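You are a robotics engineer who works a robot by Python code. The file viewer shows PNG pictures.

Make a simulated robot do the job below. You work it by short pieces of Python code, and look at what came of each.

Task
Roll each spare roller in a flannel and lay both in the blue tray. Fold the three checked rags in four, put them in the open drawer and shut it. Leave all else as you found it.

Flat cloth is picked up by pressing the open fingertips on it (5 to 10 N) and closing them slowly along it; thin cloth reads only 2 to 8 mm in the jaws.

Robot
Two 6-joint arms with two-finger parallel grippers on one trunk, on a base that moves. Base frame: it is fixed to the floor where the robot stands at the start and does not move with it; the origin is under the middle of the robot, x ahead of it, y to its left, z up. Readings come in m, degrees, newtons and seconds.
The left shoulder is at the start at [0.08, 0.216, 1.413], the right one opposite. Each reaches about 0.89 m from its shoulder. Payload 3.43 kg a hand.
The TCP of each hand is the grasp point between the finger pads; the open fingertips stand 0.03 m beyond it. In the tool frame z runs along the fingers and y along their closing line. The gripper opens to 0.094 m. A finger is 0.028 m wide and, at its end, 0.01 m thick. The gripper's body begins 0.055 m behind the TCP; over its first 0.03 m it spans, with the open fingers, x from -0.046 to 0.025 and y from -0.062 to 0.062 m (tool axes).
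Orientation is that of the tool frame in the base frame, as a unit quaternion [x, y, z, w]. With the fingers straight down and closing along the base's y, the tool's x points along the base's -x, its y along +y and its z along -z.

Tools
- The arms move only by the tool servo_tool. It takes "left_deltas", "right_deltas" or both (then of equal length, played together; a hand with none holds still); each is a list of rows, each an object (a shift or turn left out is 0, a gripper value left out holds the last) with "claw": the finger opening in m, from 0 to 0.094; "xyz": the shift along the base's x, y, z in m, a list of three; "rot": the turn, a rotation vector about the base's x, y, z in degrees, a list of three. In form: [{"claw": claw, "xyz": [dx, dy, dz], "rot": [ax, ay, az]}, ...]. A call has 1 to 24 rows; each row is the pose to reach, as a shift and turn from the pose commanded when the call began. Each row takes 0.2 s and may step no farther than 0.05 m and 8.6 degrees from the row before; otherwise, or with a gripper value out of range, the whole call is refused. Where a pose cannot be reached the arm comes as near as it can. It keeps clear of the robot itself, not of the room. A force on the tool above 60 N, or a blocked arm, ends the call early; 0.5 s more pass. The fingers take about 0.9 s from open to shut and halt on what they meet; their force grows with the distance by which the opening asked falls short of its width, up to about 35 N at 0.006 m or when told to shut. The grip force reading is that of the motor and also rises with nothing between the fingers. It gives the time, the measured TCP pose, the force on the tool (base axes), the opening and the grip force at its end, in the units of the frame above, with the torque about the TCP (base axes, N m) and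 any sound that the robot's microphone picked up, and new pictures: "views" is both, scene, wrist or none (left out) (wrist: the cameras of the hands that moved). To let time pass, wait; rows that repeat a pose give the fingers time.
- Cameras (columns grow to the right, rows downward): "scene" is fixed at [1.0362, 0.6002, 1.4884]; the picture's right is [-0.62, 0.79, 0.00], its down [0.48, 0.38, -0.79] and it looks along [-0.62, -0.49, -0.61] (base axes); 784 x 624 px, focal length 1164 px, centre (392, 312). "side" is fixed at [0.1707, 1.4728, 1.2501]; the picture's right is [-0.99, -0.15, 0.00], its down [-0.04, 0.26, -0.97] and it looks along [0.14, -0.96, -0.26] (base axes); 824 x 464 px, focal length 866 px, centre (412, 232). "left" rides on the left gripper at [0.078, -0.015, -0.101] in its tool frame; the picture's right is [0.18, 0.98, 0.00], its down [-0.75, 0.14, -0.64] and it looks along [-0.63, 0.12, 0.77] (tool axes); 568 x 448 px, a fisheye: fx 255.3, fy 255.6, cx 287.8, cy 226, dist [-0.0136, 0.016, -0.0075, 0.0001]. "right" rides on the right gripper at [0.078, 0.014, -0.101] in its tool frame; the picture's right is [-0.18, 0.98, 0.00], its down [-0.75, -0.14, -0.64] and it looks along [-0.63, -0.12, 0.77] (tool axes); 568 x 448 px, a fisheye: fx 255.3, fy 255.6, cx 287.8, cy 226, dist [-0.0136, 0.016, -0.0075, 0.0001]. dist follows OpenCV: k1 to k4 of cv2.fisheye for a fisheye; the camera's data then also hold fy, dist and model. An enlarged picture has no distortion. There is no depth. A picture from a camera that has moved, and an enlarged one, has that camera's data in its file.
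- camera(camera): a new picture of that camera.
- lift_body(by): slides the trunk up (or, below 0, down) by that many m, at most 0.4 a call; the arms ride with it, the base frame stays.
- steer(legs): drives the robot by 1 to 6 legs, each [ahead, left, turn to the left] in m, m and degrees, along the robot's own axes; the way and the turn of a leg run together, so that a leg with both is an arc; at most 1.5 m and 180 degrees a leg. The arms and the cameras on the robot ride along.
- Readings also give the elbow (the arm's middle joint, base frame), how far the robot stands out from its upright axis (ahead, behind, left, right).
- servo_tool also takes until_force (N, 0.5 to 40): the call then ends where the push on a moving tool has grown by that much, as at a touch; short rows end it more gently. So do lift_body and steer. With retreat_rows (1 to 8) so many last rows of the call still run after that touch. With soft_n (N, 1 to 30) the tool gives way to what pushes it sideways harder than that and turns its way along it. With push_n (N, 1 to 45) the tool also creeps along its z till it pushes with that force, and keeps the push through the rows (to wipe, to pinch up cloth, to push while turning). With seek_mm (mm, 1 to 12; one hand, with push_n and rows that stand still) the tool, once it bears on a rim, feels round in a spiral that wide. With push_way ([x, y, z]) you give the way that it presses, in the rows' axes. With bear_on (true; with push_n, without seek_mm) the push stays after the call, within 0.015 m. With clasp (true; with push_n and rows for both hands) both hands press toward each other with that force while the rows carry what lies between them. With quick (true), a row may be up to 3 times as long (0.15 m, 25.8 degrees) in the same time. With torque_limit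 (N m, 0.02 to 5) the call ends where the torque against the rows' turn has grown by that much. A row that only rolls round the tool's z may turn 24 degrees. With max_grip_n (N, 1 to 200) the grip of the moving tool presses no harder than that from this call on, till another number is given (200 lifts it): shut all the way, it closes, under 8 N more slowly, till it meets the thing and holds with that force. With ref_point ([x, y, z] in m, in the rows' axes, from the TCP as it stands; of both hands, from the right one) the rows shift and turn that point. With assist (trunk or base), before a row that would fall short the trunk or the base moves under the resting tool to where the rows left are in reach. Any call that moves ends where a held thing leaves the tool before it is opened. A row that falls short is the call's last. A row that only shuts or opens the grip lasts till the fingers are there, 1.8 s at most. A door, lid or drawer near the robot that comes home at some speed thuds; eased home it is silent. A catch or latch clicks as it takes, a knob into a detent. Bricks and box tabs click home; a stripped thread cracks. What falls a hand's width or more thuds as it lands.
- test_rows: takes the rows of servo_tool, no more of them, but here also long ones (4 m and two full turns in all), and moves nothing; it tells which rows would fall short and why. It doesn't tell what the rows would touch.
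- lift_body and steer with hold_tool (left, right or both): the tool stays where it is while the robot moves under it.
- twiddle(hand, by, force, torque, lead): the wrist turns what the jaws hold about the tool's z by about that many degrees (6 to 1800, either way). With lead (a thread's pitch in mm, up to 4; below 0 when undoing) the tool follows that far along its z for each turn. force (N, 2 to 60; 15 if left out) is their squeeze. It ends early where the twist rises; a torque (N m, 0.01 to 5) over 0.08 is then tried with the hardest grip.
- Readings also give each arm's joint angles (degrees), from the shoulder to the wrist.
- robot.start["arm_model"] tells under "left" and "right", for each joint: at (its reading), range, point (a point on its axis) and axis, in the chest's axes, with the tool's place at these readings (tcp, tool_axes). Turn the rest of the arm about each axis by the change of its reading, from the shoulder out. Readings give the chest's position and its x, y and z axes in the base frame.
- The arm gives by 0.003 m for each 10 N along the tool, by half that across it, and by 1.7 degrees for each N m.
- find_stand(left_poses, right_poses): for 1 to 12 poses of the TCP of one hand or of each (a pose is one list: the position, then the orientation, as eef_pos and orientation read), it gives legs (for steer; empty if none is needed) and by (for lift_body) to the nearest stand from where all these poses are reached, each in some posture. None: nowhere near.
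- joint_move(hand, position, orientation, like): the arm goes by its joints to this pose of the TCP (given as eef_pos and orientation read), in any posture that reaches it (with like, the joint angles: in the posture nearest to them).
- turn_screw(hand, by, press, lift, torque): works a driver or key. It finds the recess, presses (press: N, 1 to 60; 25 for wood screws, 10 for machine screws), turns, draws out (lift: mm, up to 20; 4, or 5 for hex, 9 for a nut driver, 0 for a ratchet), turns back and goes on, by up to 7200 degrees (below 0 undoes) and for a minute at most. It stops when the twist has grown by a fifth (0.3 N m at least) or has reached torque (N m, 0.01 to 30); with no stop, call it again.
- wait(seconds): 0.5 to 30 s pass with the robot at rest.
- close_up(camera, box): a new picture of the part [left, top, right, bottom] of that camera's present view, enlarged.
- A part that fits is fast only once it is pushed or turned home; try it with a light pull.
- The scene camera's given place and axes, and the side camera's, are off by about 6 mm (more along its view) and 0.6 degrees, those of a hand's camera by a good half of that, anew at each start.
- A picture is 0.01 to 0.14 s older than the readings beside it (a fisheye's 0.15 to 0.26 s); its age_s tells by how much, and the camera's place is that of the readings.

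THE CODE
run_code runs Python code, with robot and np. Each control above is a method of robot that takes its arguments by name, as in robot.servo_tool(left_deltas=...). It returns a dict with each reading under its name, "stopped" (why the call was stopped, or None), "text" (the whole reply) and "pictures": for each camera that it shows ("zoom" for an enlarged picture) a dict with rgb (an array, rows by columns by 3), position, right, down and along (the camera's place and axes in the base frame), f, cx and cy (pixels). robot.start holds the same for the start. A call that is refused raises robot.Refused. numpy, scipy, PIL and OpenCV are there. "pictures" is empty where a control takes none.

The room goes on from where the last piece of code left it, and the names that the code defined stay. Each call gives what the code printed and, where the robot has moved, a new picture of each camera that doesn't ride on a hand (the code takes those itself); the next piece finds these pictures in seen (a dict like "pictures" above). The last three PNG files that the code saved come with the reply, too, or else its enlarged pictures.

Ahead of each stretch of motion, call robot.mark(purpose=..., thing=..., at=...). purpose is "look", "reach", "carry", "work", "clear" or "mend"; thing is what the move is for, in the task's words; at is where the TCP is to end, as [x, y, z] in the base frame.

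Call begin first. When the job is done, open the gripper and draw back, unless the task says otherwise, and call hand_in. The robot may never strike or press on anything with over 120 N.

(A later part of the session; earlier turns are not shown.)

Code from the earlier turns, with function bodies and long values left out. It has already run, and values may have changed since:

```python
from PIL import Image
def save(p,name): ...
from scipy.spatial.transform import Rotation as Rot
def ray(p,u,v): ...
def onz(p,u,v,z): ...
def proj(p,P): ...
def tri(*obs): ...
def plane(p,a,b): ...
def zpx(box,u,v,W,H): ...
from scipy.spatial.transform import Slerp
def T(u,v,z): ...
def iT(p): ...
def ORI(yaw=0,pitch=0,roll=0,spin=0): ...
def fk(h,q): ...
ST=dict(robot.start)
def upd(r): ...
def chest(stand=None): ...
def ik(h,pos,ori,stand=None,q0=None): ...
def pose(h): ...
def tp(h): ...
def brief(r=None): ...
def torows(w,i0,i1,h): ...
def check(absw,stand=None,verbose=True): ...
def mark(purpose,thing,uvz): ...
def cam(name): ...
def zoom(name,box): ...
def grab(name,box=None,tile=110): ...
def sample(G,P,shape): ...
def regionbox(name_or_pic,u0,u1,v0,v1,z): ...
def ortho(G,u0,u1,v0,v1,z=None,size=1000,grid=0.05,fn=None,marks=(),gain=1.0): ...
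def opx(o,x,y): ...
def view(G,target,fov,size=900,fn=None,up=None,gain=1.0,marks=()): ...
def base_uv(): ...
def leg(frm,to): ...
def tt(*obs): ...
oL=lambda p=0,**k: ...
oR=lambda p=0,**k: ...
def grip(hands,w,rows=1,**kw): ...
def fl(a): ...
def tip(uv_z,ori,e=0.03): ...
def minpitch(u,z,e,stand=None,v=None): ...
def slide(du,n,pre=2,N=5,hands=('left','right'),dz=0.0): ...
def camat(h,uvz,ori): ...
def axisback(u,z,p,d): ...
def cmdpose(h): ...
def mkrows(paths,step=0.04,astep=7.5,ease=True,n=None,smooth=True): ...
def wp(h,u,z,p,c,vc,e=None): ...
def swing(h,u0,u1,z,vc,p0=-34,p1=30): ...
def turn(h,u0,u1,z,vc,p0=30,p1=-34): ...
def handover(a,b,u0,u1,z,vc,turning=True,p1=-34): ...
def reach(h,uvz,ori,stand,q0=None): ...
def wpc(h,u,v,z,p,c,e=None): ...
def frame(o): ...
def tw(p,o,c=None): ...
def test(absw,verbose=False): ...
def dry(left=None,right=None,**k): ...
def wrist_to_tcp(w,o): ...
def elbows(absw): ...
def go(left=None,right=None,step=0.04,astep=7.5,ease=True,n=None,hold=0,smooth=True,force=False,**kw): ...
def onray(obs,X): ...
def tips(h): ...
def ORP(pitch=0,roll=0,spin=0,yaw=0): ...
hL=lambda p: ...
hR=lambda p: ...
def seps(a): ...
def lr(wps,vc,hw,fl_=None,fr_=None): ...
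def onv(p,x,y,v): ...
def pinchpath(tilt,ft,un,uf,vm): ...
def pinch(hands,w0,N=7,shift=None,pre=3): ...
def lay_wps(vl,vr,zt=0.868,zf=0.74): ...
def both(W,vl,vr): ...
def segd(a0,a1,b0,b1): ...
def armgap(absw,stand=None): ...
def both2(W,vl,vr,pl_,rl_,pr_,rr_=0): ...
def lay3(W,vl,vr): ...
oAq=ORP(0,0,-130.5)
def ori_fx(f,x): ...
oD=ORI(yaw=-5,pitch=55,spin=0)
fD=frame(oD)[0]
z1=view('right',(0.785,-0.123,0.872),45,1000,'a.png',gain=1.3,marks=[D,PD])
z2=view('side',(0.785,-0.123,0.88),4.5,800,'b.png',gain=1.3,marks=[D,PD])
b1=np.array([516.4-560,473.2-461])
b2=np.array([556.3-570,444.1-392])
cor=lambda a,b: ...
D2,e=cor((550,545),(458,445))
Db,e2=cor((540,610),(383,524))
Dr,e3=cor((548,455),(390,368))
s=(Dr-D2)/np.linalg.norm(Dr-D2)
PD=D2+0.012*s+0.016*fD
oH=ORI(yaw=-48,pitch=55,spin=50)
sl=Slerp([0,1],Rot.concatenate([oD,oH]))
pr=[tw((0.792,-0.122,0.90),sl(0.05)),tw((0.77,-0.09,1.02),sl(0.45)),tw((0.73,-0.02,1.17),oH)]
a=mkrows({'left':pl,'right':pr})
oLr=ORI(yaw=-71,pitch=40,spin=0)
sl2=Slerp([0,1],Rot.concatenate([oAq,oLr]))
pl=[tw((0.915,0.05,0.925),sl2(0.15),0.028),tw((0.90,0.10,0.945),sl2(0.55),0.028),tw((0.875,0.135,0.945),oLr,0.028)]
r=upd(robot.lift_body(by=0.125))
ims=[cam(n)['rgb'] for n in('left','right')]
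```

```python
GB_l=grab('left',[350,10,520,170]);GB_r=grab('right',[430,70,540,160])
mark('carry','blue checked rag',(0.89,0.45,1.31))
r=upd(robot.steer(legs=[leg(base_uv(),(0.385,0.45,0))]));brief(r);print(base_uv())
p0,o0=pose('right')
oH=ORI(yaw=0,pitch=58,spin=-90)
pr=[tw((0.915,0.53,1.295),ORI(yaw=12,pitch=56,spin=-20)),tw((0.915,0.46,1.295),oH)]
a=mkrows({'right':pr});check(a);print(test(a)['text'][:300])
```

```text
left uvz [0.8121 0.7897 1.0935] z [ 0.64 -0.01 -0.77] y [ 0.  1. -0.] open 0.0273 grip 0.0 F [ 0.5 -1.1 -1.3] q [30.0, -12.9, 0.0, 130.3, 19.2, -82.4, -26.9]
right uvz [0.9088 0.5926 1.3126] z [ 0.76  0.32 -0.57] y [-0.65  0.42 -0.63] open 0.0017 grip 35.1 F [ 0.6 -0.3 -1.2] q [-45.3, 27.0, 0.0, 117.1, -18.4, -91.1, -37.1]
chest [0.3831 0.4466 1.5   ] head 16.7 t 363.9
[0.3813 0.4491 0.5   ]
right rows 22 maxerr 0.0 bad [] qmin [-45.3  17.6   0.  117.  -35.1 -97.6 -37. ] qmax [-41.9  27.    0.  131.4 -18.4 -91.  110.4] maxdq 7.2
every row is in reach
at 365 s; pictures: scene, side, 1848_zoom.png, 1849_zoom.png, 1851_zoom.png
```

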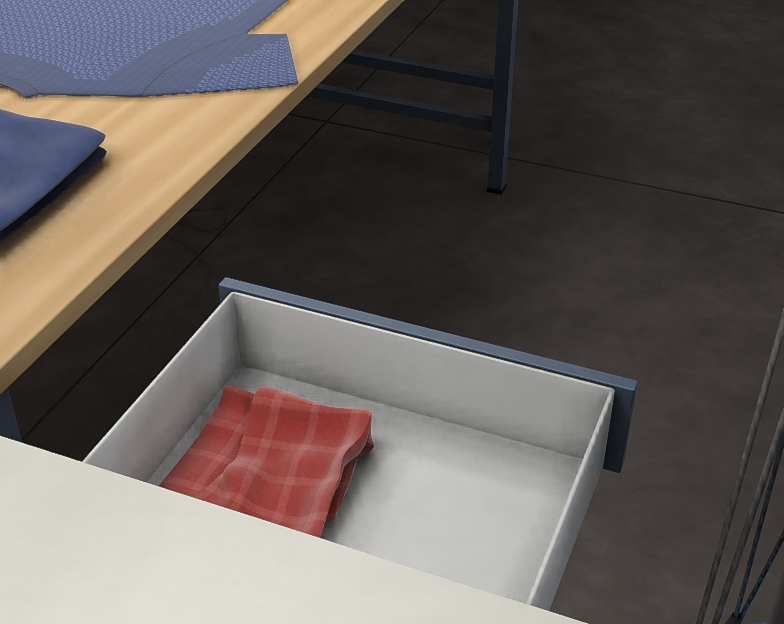

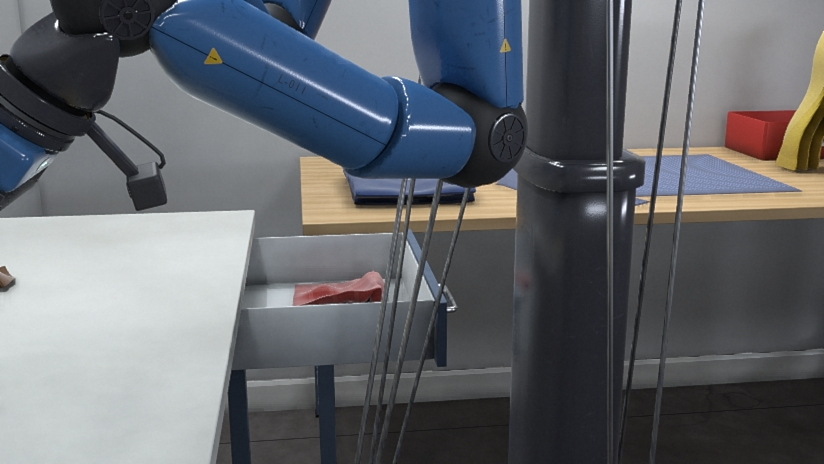

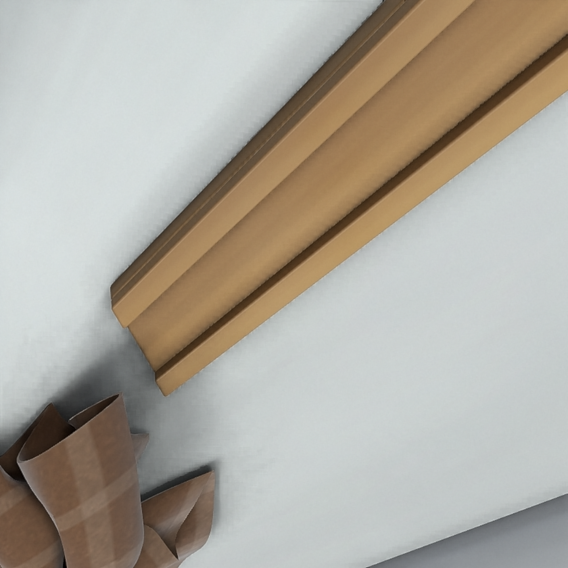

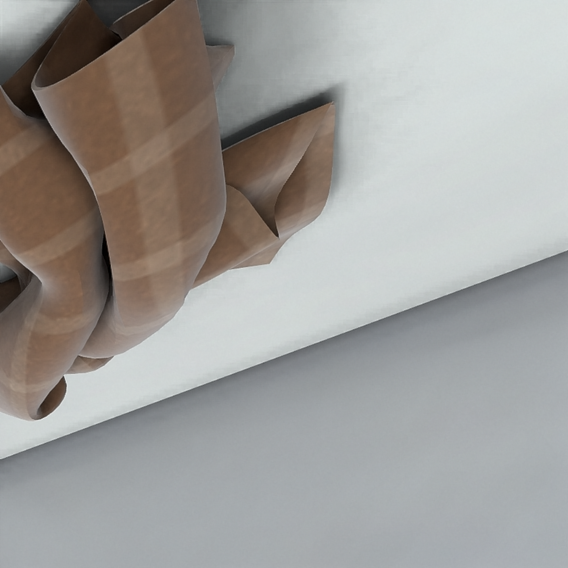

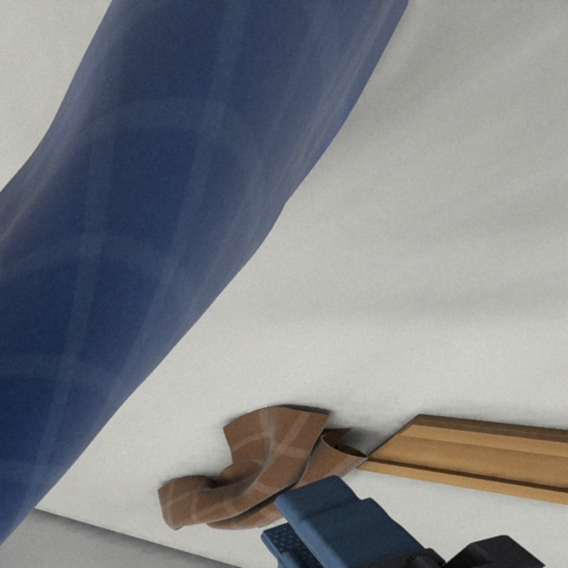

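```python
mark('work','blue checked rag',(0.89,0.46,1.31))
oL0=ORI(yaw=-35,pitch=60,spin=0)
pl=[tw((0.82,0.73,1.05),ORI(yaw=-15,pitch=50,spin=0)),tw((0.80,0.64,1.02),oL0)]
r=go(left=pl,right=pr);brief(r)
ims=[cam(n)['rgb'] for n in('left','right')]
Image.fromarray(np.hstack(ims)).resize((1704,672)).save('a.png')
hl=view('left',(0.92,0.46,1.03),70,900,'b.png',gain=1.4)
hr=view('right',(0.92,0.46,1.0),50,900,'c.png',gain=1.6)
```

```text
left rows 22 maxerr 0.0 bad [] qmin [ 28.4 -25.7   0.  118.7  19.2 -82.3 -73.4] qmax [ 31.7 -12.9   0.  130.2  56.2 -69.1 -26.9] maxdq 2.6
right rows 22 maxerr 0.0 bad [] qmin [-45.3  17.6   0.  117.  -35.1 -97.6 -37. ] qmax [-41.9  27.    0.  131.4 -18.4 -91.  110.4] maxdq 7.2
left elbow radius [0.197, 0.196, 0.192, 0.188, 0.184, 0.181, 0.178, 0.175, 0.172, 0.169, 0.166, 0.164, 0.162, 0.161, 0.159, 0.159, 0.158, 0.157, 0.157, 0.157, 0.158, 0.159, 0.159]
right elbow radius [0.231, 0.23, 0.228, 0.227, 0.225, 0.224, 0.222, 0.222, 0.221, 0.221, 0.221, 0.222, 0.221, 0.221, 0.22, 0.22, 0.22, 0.22, 0.22, 0.22, 0.221, 0.222, 0.222]
Traceback (most recent call last):
  File "code132", line 5, in <module>
    r=go(left=pl,right=pr);brief(r)
  File "code64", line 8, in go
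    check(absw);elbows(absw);raise RuntimeError(t['text'])
                             ^^^^^^^^^^^^^^^^^^^^^^^^^^^^^
RuntimeError: left hand would fall short: row 7, 8, 9, 10, 11, 12, 13, 14, 15, 16, 17, 18, 19, 20, 21, 22 (row 7: the arm would meet the robot's body; short by 0.006 m and 2.0 degrees; no clear posture reaches the last pose from here; it does with the base 0.071 m ahead and 0.071 to the left; it does with the tool turned by [-2.0, 12.0, -9.0] degrees about the base axes; with assist the robot looks for a place from which the rows are in reach)
at 365 s; pictures: scene, side
```

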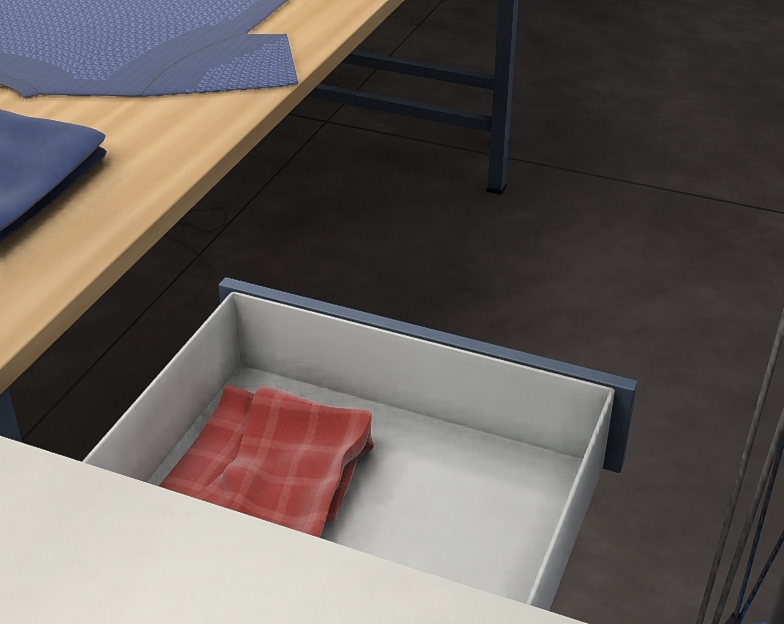

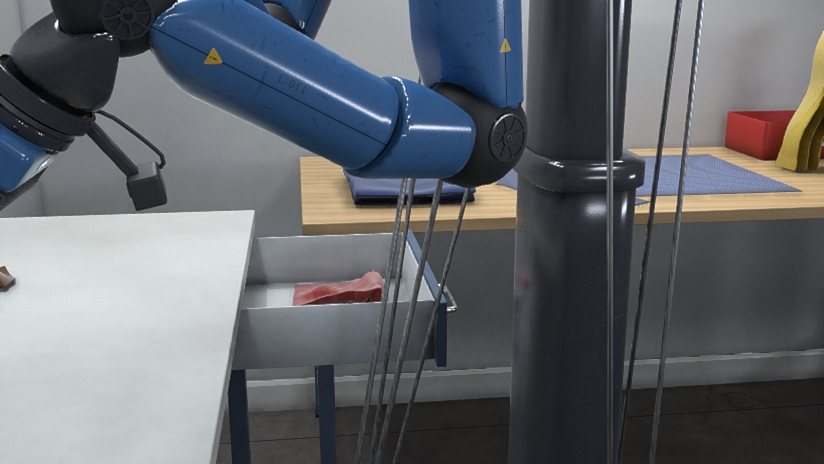

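```python
r=go(right=pr);brief(r)
ims=[cam(n)['rgb'] for n in('left','right')]
Image.fromarray(np.hstack(ims)).resize((1704,672)).save('a.png')
hl=view('left',(0.92,0.46,1.03),60,900,'b.png',gain=1.4)
hr=view('right',(0.92,0.46,1.0),50,900,'c.png',gain=1.6)
```

```text
left uvz [0.8122 0.79   1.0934] z [ 0.64 -0.01 -0.77] y [ 0.  1. -0.] open 0.0273 grip 0.1 F [ 0.5 -1.1 -1.4] q [30.0, -12.9, 0.0, 130.3, 19.2, -82.4, -26.9]
right uvz [0.8898 0.4603 1.3106] z [ 0.85 -0.   -0.53] y [0.53 0.   0.85] open 0.0017 grip 35.0 F [ 0.2  0.8 -2.8] q [-42.0, 17.6, 0.0, 131.5, -35.2, -97.4, 110.4]
chest [0.3832 0.4472 1.4999] head 16.7 t 372.6
  > right joints allow a turn about the tool's z of: [60.0, -280.0]
at 379 s; pictures: scene, side, a.png, b.png, c.png
```

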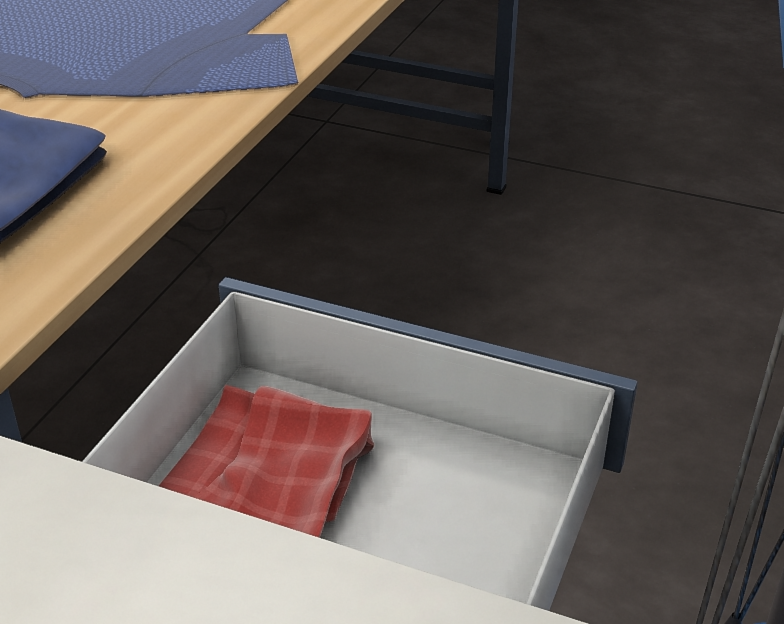

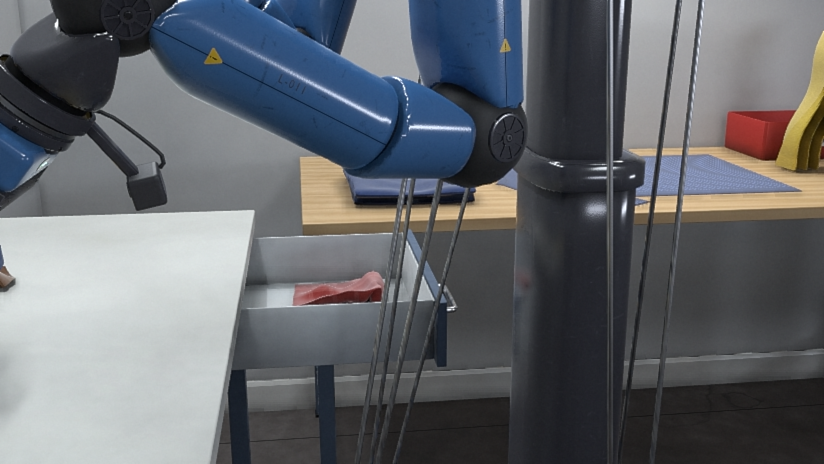

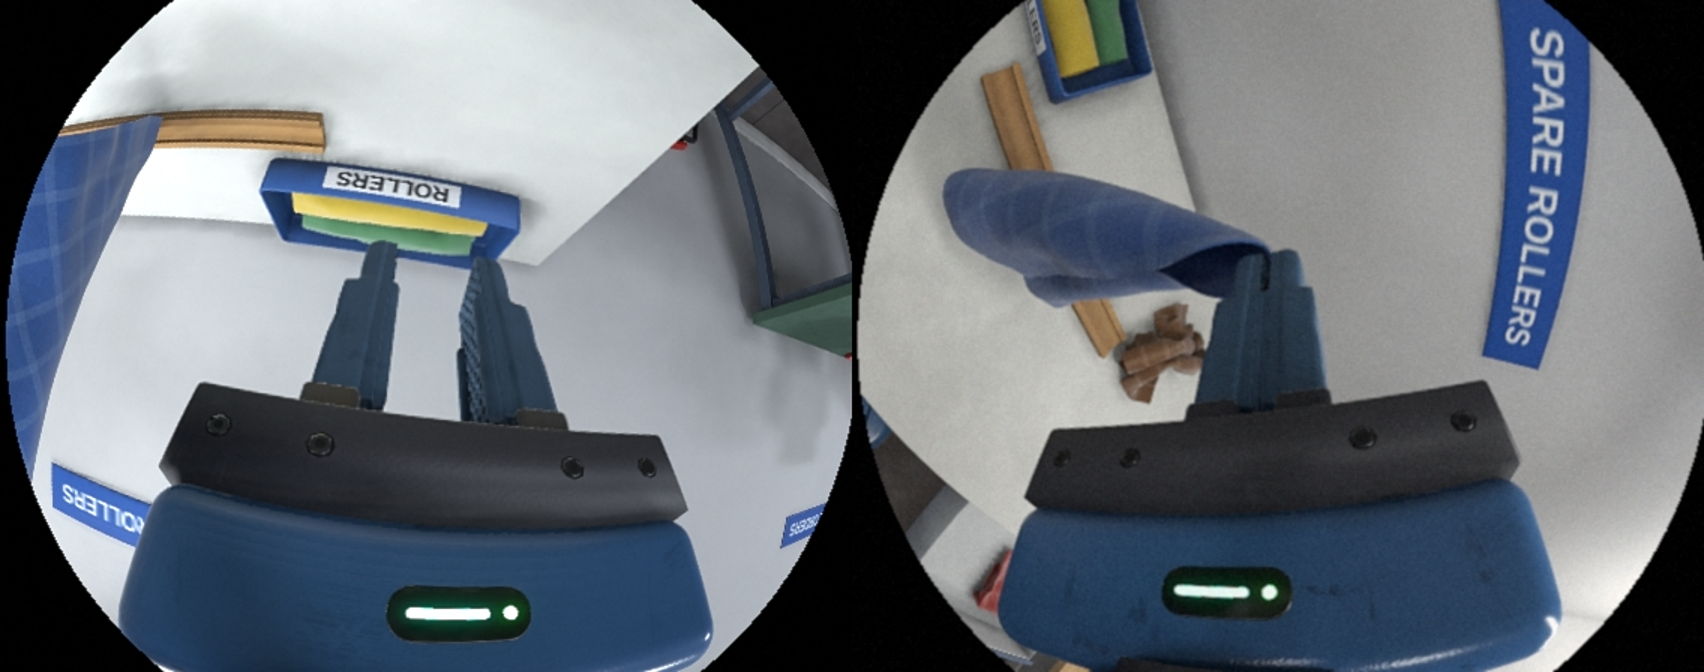

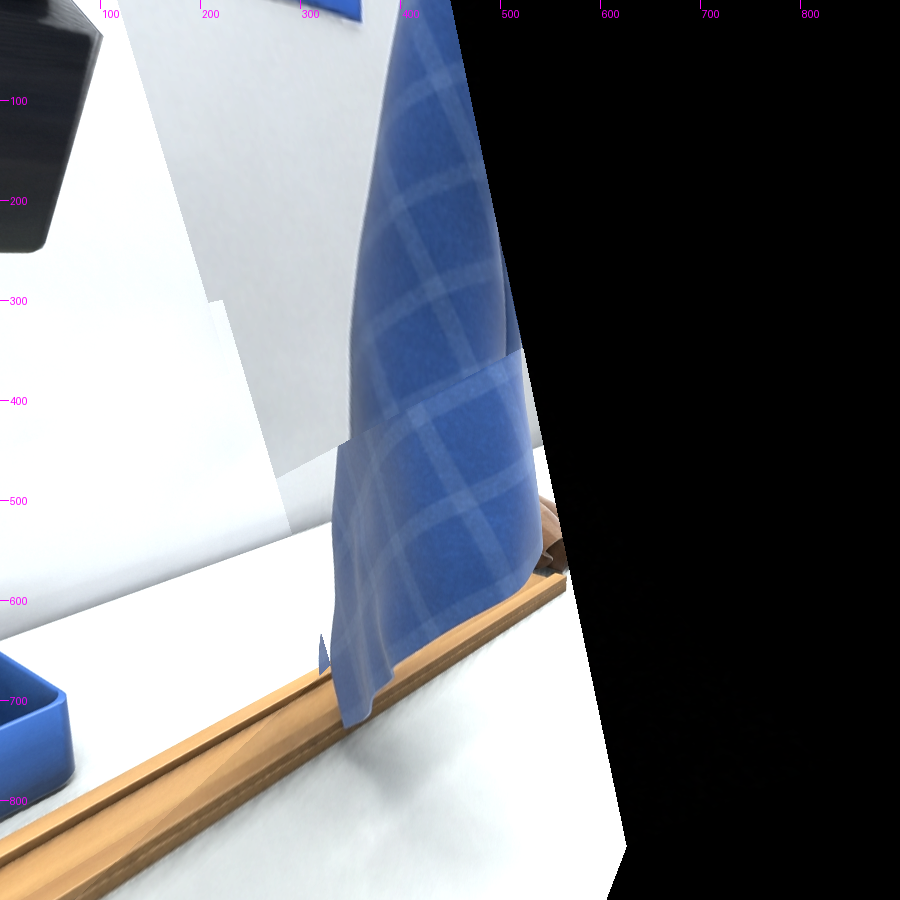

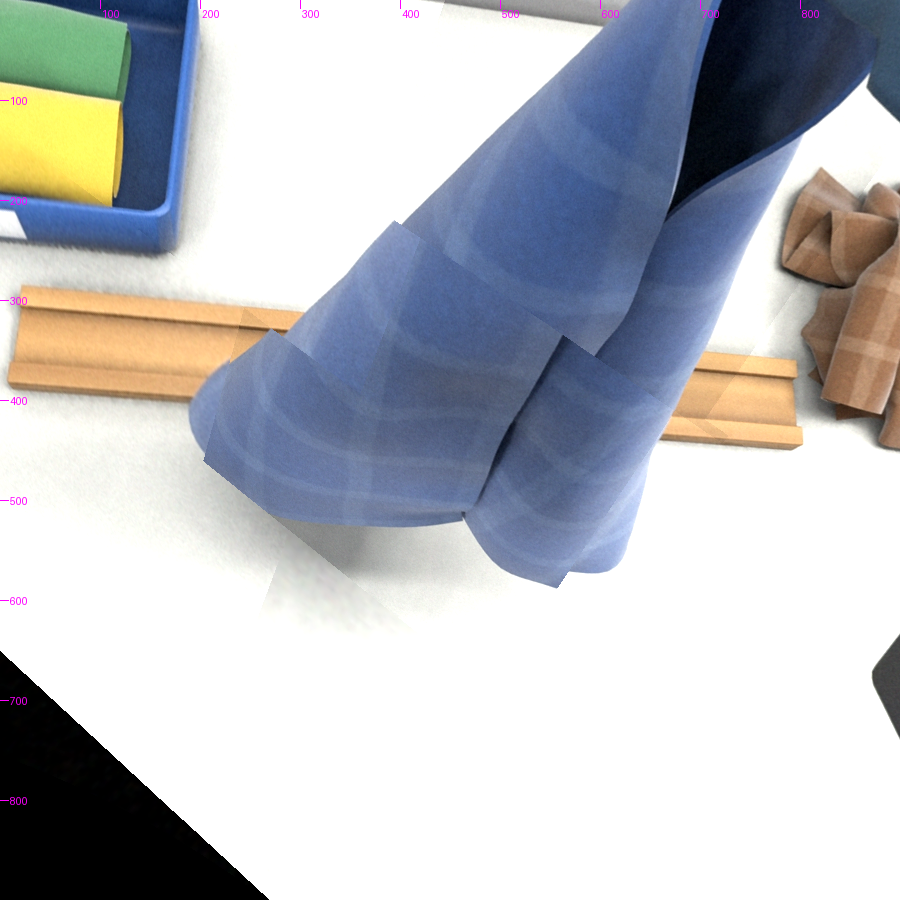

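```python
hr=view('right',(0.92,0.46,1.0),42,1000,'c.png',gain=1.6)
hr2=view('right',(0.915,0.455,1.2),50,800,'a.png',gain=2.2)
hl=view('left',(0.92,0.46,1.03),60,900,'b.png',gain=1.4)
```

```text
at 384 s; pictures: c.png, a.png, b.png
```

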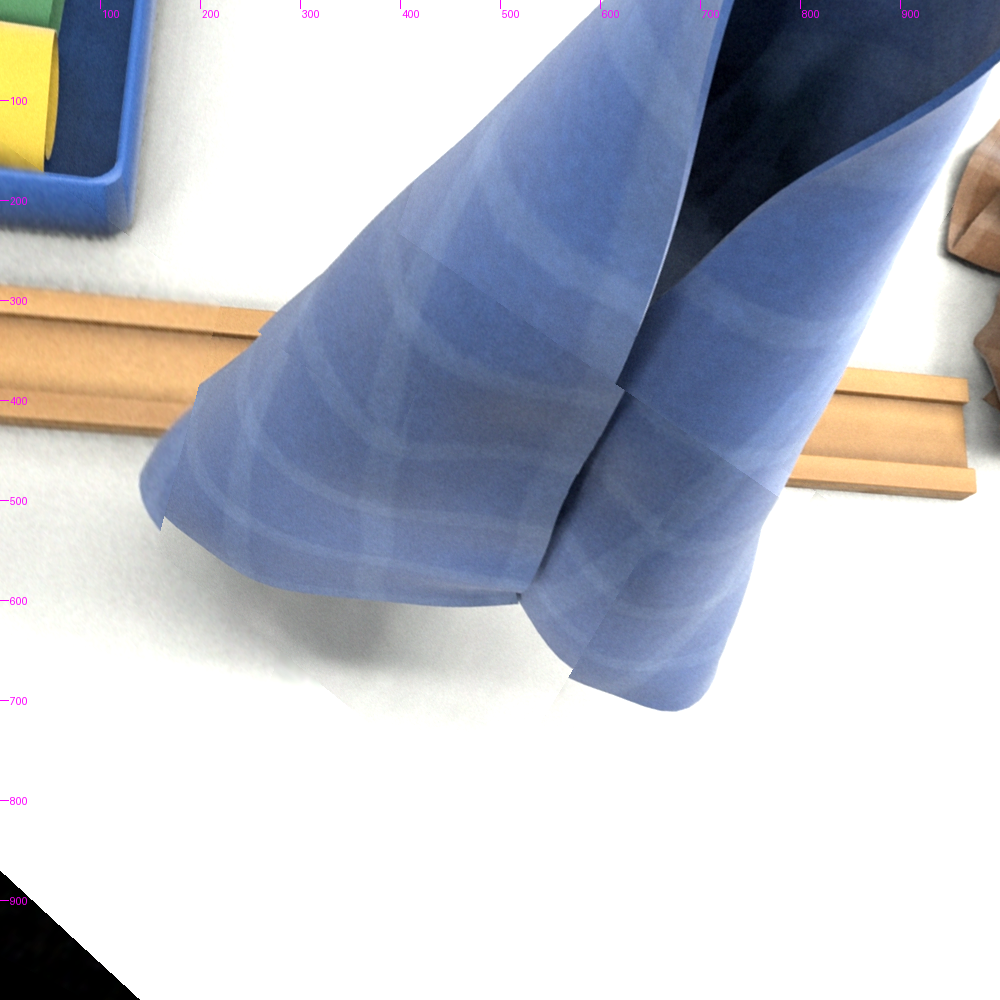

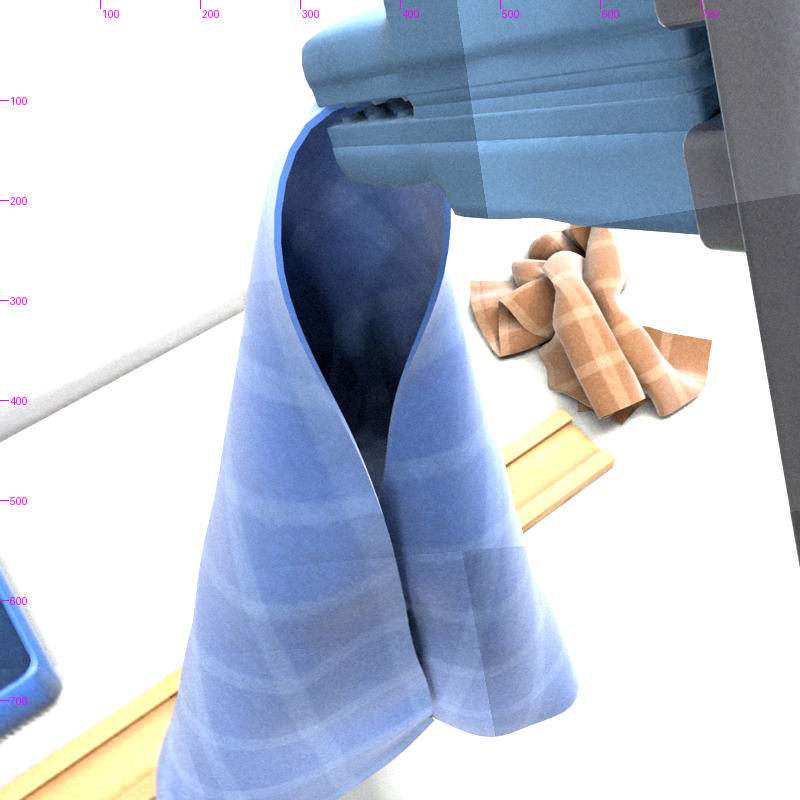

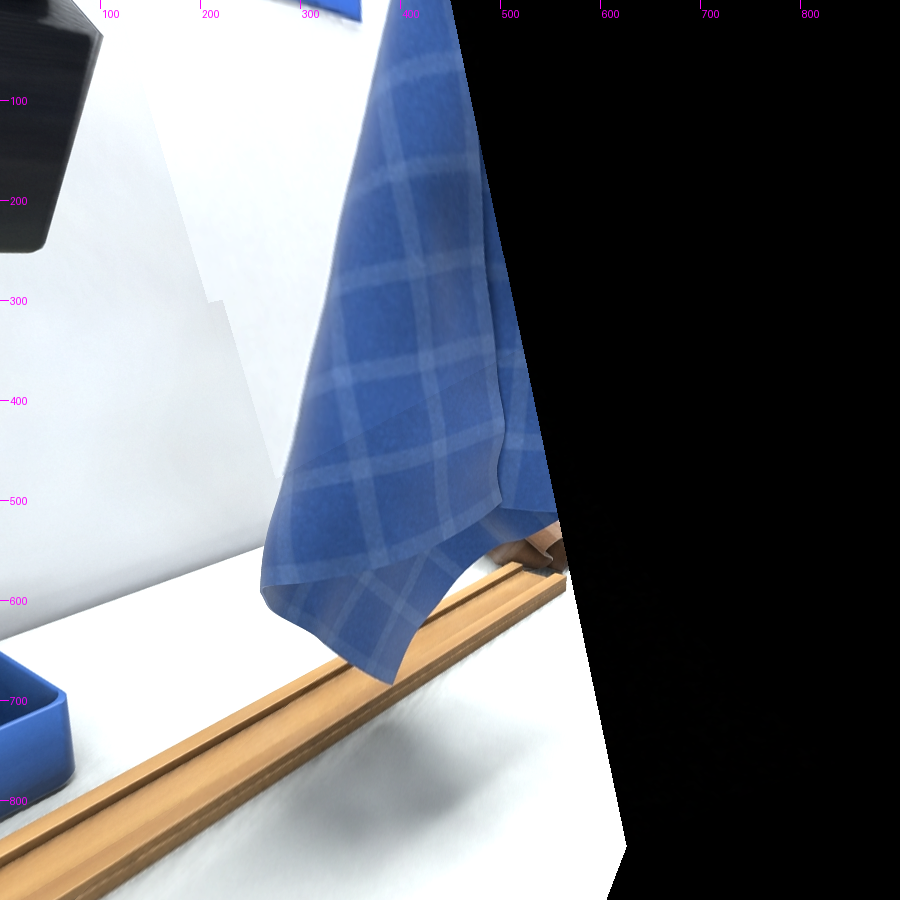

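```python
Bc,e=tt((hl,502,502),(hr,520,597));print(Bc,e)
print('left silhouette',tt((hl,262,590),(hr,140,485)))
k1=view('right',Bc,16,900,'a.png',gain=1.7)
k2=view('left',Bc+[0,0.01,0.02],20,900,'b.png',gain=1.5)
k3=view('side',(0.89,0.44,1.0),16,700,'c.png',gain=1.5)
print(ST['clock'],tt((k1,450,450),(k2,450,450)))
```

```text
[0.8894 0.4557 1.0063] [0.0009 0.0009]
left silhouette (array([0.9271, 0.5726, 0.9884]), array([0.007, 0.007]))
372.6 (array([0.8883, 0.4615, 1.0253]), array([0.0033, 0.0033]))
at 384 s; pictures: a.png, b.png, c.png
```

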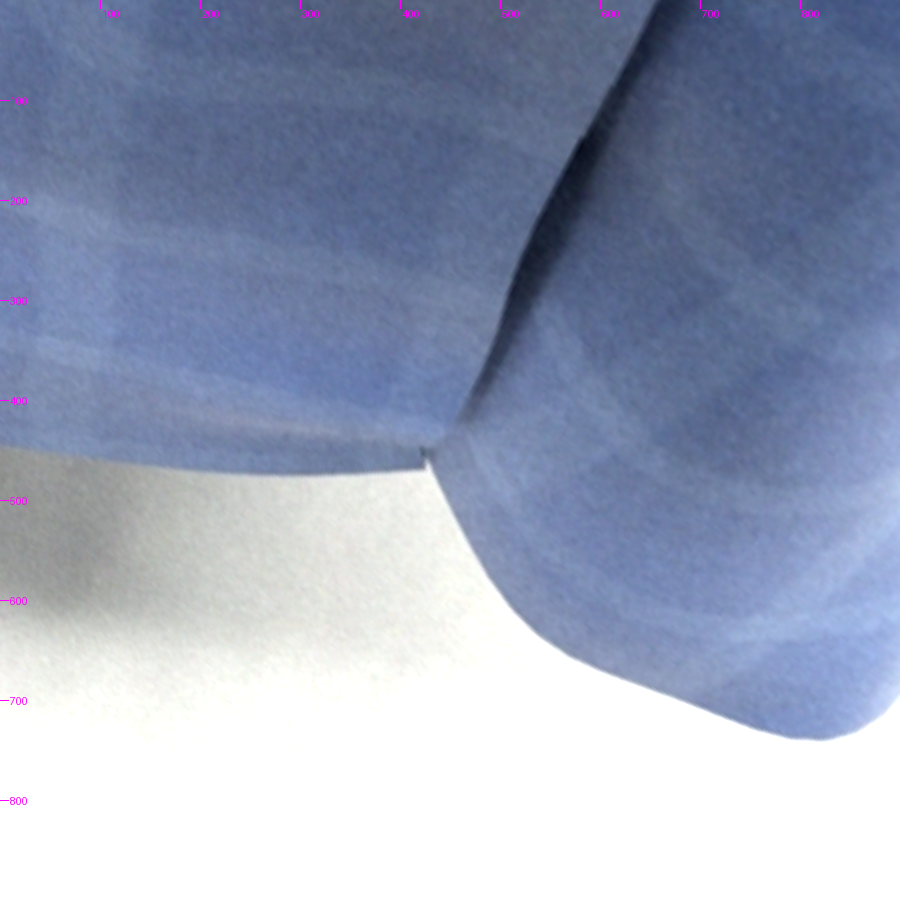

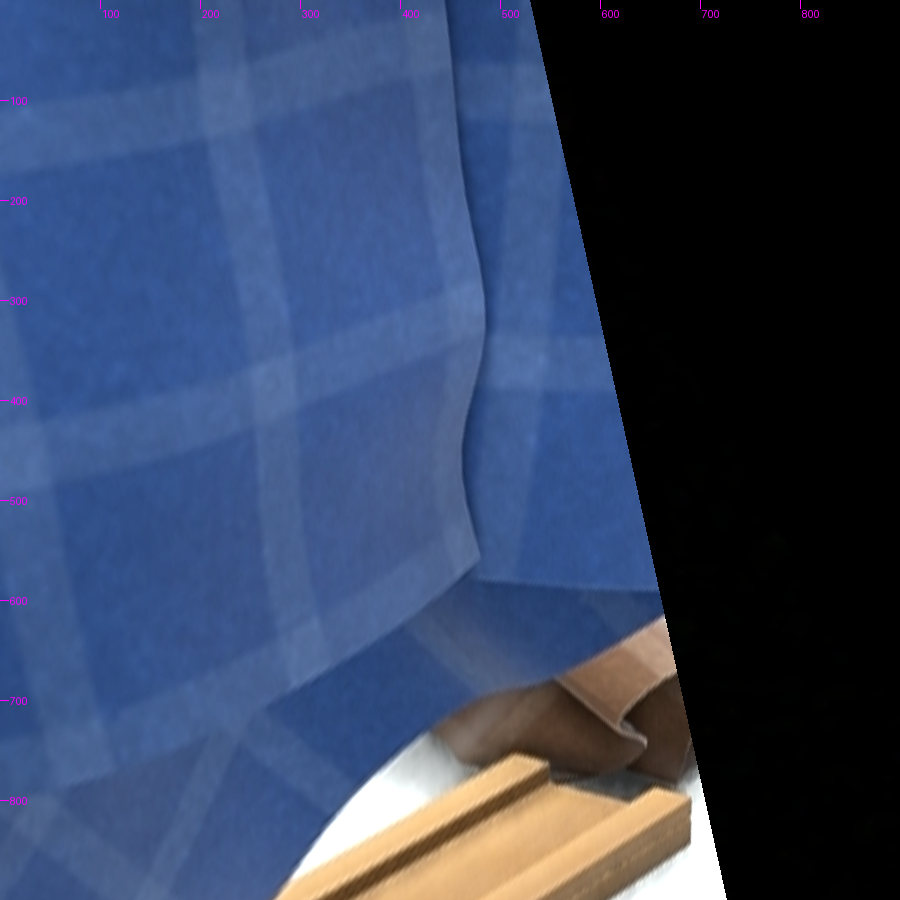

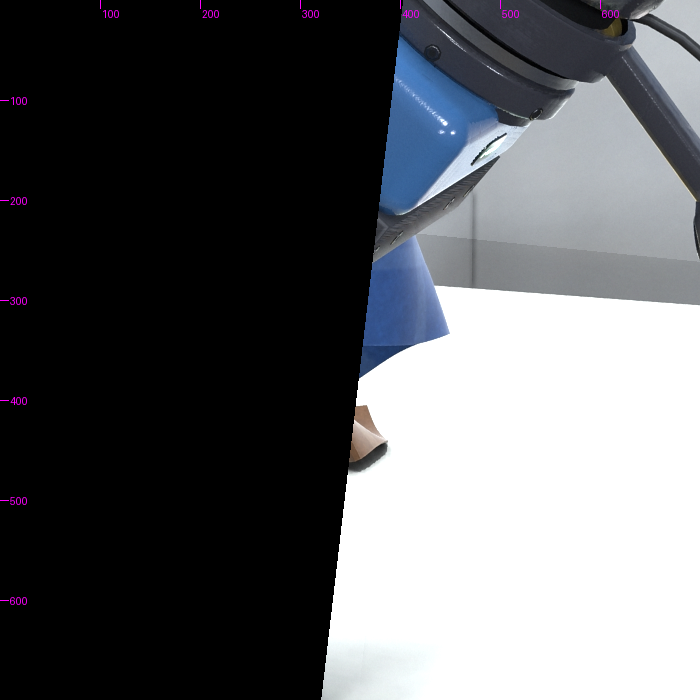

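```python
mark('work','blue checked rag',(0.90,0.47,1.315))
for p_ in (15,20,25):
    o=ORI(pitch=p_,roll=45,spin=-90);print(p_,ik('right',T(*tip((0.915,0.49,1.295),o)),o))
oH=ORI(pitch=16,roll=45,spin=-90)
a=mkrows({'right':[tw((0.915,0.49,1.295),oH)]},astep=4);print(test(a)['text'][:200])
```

```text
15 (array([ -13.8,   29.1,    0. ,  120.3,   40.3, -112. ,  138.6]), 0.0)
20 (array([ -15.1,   26.7,    0. ,  123.8,   35.6, -109.2,  138.6]), 0.0)
25 (array([ -16.7,   24.3,    0. ,  127. ,   30.6, -106.1,  138.5]), 0.0)
every row is in reach
at 384 s; pictures: scene, side
```

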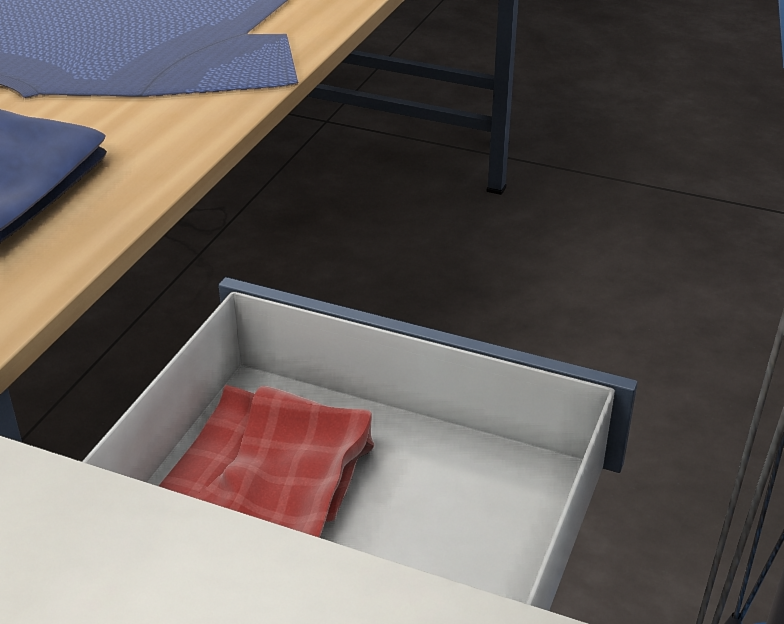

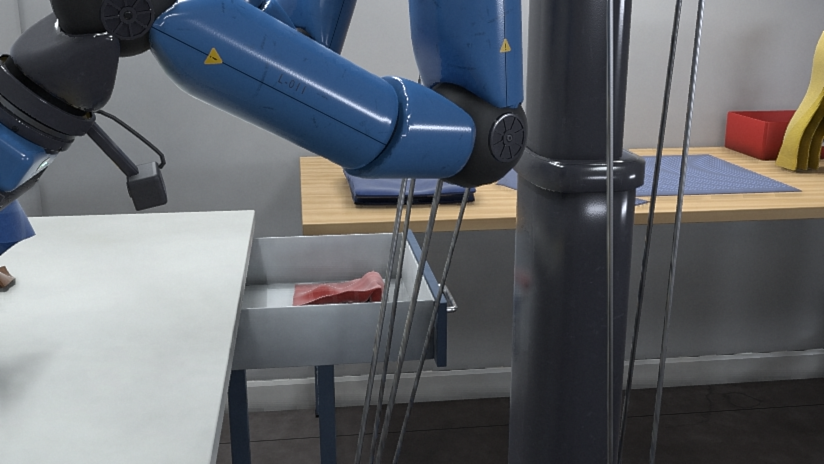

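```python
r=go(right=[tw((0.915,0.50,1.295),oH)],astep=4.5);brief(r)
r=upd(robot.wait(seconds=1.5))
hr=view('right',(0.91,0.50,1.05),55,1000,'c.png',gain=1.6)
hl=view('left',(0.91,0.50,1.03),60,900,'b.png',gain=1.4)
```

```text
left uvz [0.8123 0.7898 1.0934] z [ 0.64 -0.01 -0.77] y [ 0.  1. -0.] open 0.0273 grip 0.1 F [ 0.4 -0.9 -1.3] q [30.0, -12.9, 0.0, 130.3, 19.2, -82.4, -26.9]
right uvz [0.9071 0.4792 1.3156] z [ 0.27  0.68 -0.68] y [ 0.96 -0.19  0.19] open 0.0017 grip 35.0 F [ 0.7  1.4 -1.6] q [-15.2, 28.9, 0.0, 120.4, 38.7, -110.8, 139.0]
chest [0.3832 0.447  1.4999] head 16.7 t 387.4
  > right joints allow a turn about the tool's z of: [30.0, -310.0]
at 391 s; pictures: scene, side, c.png, b.png
```

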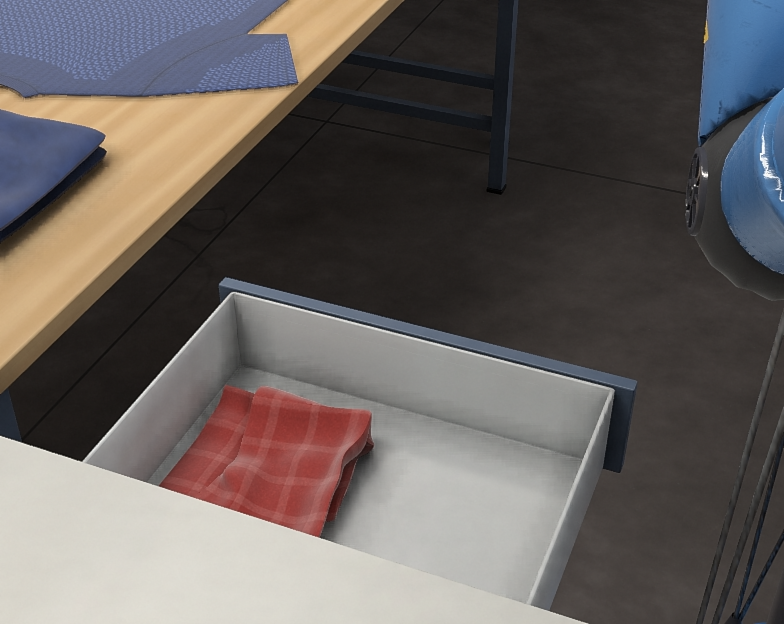

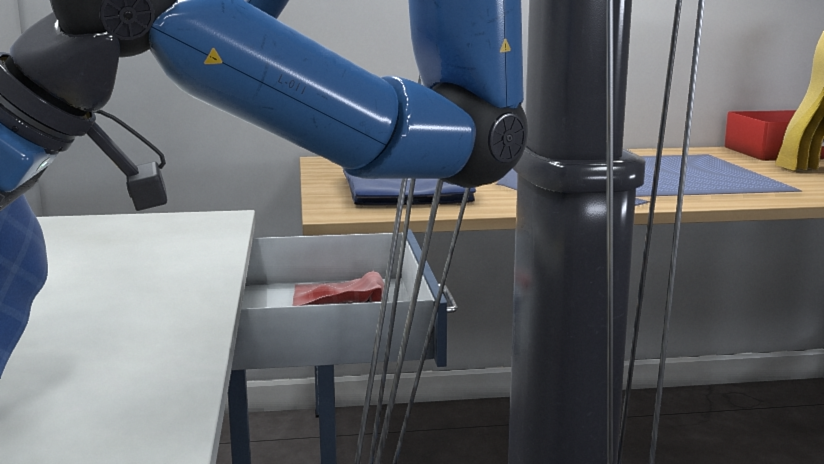

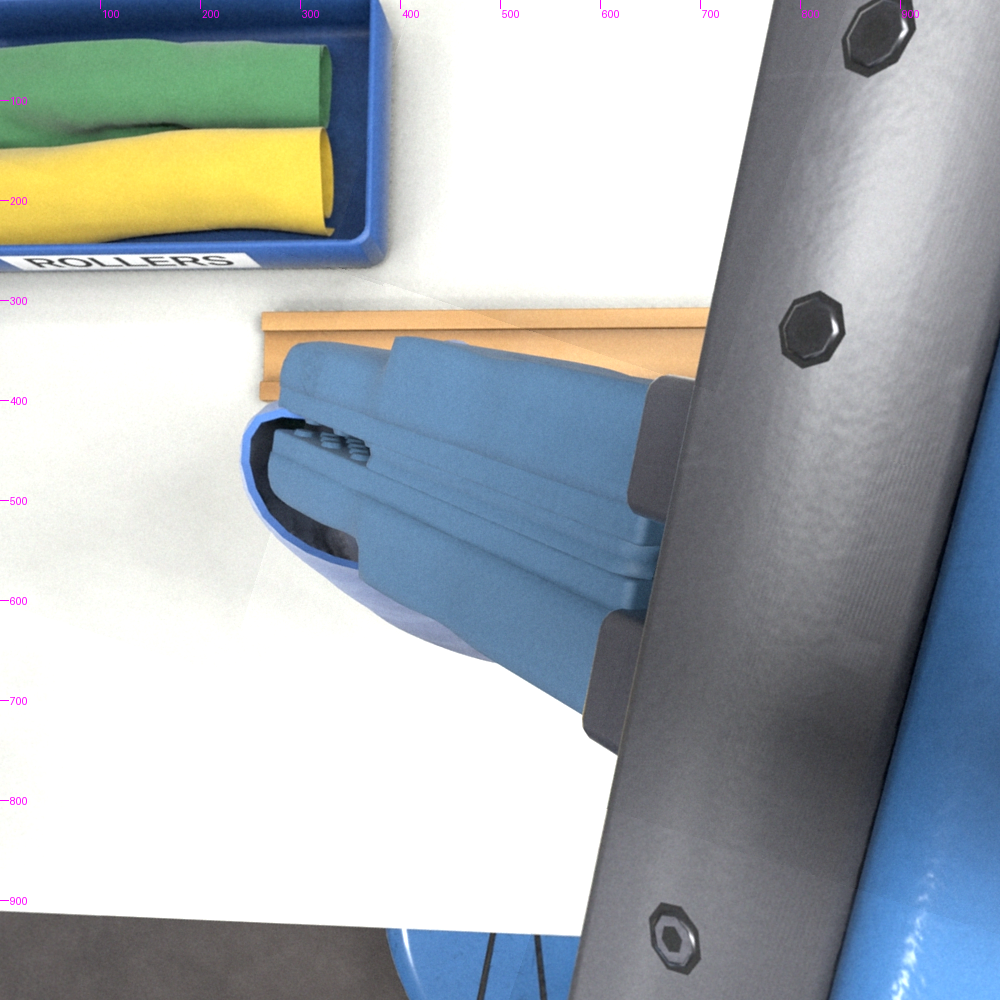

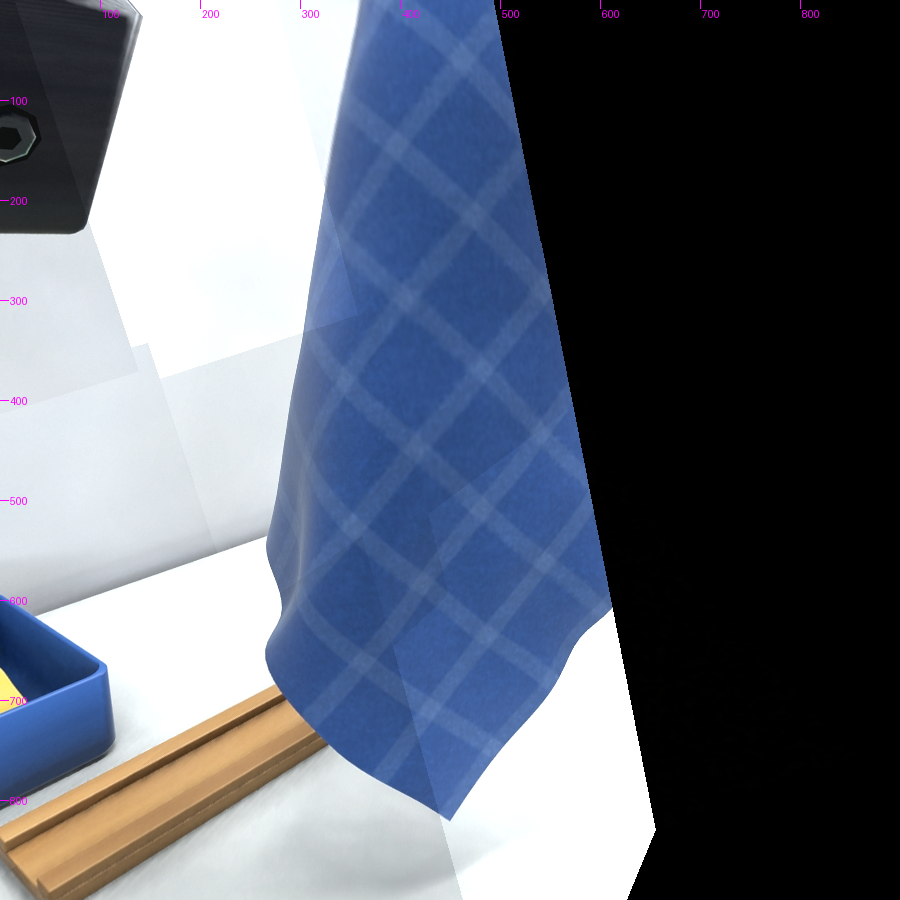

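```python
oH=ORI(yaw=0,pitch=60,spin=-90)
PH=np.array([0.93,0.49,1.355])
print(ik('right',T(*tip(PH,oH)),oH))
Bx=np.array([0.905,0.505,1.066])
for th in (25,32):
  for yw in (0,10):
    for sp in (90,-90):
        o=ORI(yaw=yw,pitch=90+th,spin=sp)
        for q0 in ([-30,0,0,80,0,60,0],[-30,0,0,80,-130,-70,0],[-30,0,0,80,130,-70,0]):
            q,e=ik('left',T(*tip(Bx,o)),o,None,q0)
            if e<1: el=fk('left',q)[2][3];print(th,yw,sp,q,round(float(np.hypot(el[0],el[1])),3))
```

```text
(array([ -44.2,   28.2,    0. ,  127.5,  -38.3, -101.6,  107.1]), 0.0)
25 0 90 [-34.7  -4.6   0.   69.3  36.2  60.3  53.9] 0.228
25 0 90 [ -34.7   -4.6    0.    69.3 -143.8  -60.3 -126.1] 0.228
25 0 -90 [ -34.8   -4.6    0.    69.3   36.2   60.3 -126.1] 0.228
25 0 -90 [ -34.7   -4.6    0.    69.3 -143.8  -60.4   53.9] 0.228
25 10 90 [-40.2  -0.5   0.   64.9  47.6  69.9  42.7] 0.221
25 10 90 [ -40.2   -0.5    0.    64.9 -132.4  -69.9 -137.3] 0.221
25 10 -90 [ -40.2   -0.5    0.    64.9   47.6   69.9 -137.3] 0.221
25 10 -90 [ -40.2   -0.5    0.    64.9 -132.4  -69.9   42.8] 0.221
32 0 90 [-33.2   0.2   0.   58.6  29.3  70.5  60.4] 0.224
32 0 90 [ -33.2    0.2    0.    58.6 -150.7  -70.5 -119.6] 0.224
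32 0 -90 [ -33.2    0.2    0.    58.5   29.3   70.5 -119.6] 0.224
32 0 -90 [ -33.2    0.2    0.    58.5 -150.7  -70.5   60.5] 0.224
32 10 90 [-38.2   4.2   0.   53.7  40.   78.4  50. ] 0.219
32 10 90 [ -38.2    4.2    0.    53.7 -140.   -78.5 -130. ] 0.219
32 10 -90 [ -38.2    4.3    0.    53.7   40.    78.5 -130. ] 0.219
32 10 -90 [ -38.2    4.3    0.    53.7 -140.   -78.5   50. ] 0.219
at 391 s; pictures: none, as the robot has not moved
```

```python
mark('work','blue checked rag',tip(PH,oH))
r=go(right=[tw(PH,oH)],astep=4.5);brief(r)
r=upd(robot.wait(seconds=2))
hr=view('right',(0.93,0.49,1.06),45,900,'c.png',gain=1.6)
hl=view('left',(0.92,0.50,1.08),60,900,'b.png',gain=1.4)
```

```text
left uvz [0.8122 0.7901 1.0934] z [ 0.64 -0.01 -0.77] y [ 0.  1. -0.] open 0.0273 grip 0.1 F [ 0.3 -0.8 -1.4] q [30.0, -12.9, 0.0, 130.3, 19.2, -82.4, -26.9]
right uvz [0.9039 0.4912 1.3703] z [ 0.87 -0.01 -0.5 ] y [ 0.5  -0.    0.87] open 0.0017 grip 35.2 F [ 1.   1.2 -2.5] q [-44.5, 28.4, 0.0, 127.3, -38.8, -101.8, 107.2]
chest [0.383  0.4473 1.5   ] head 16.7 t 394.2
  > right joints allow a turn about the tool's z of: [60.0, -280.0]
at 397 s; pictures: scene, side, c.png, b.png
```

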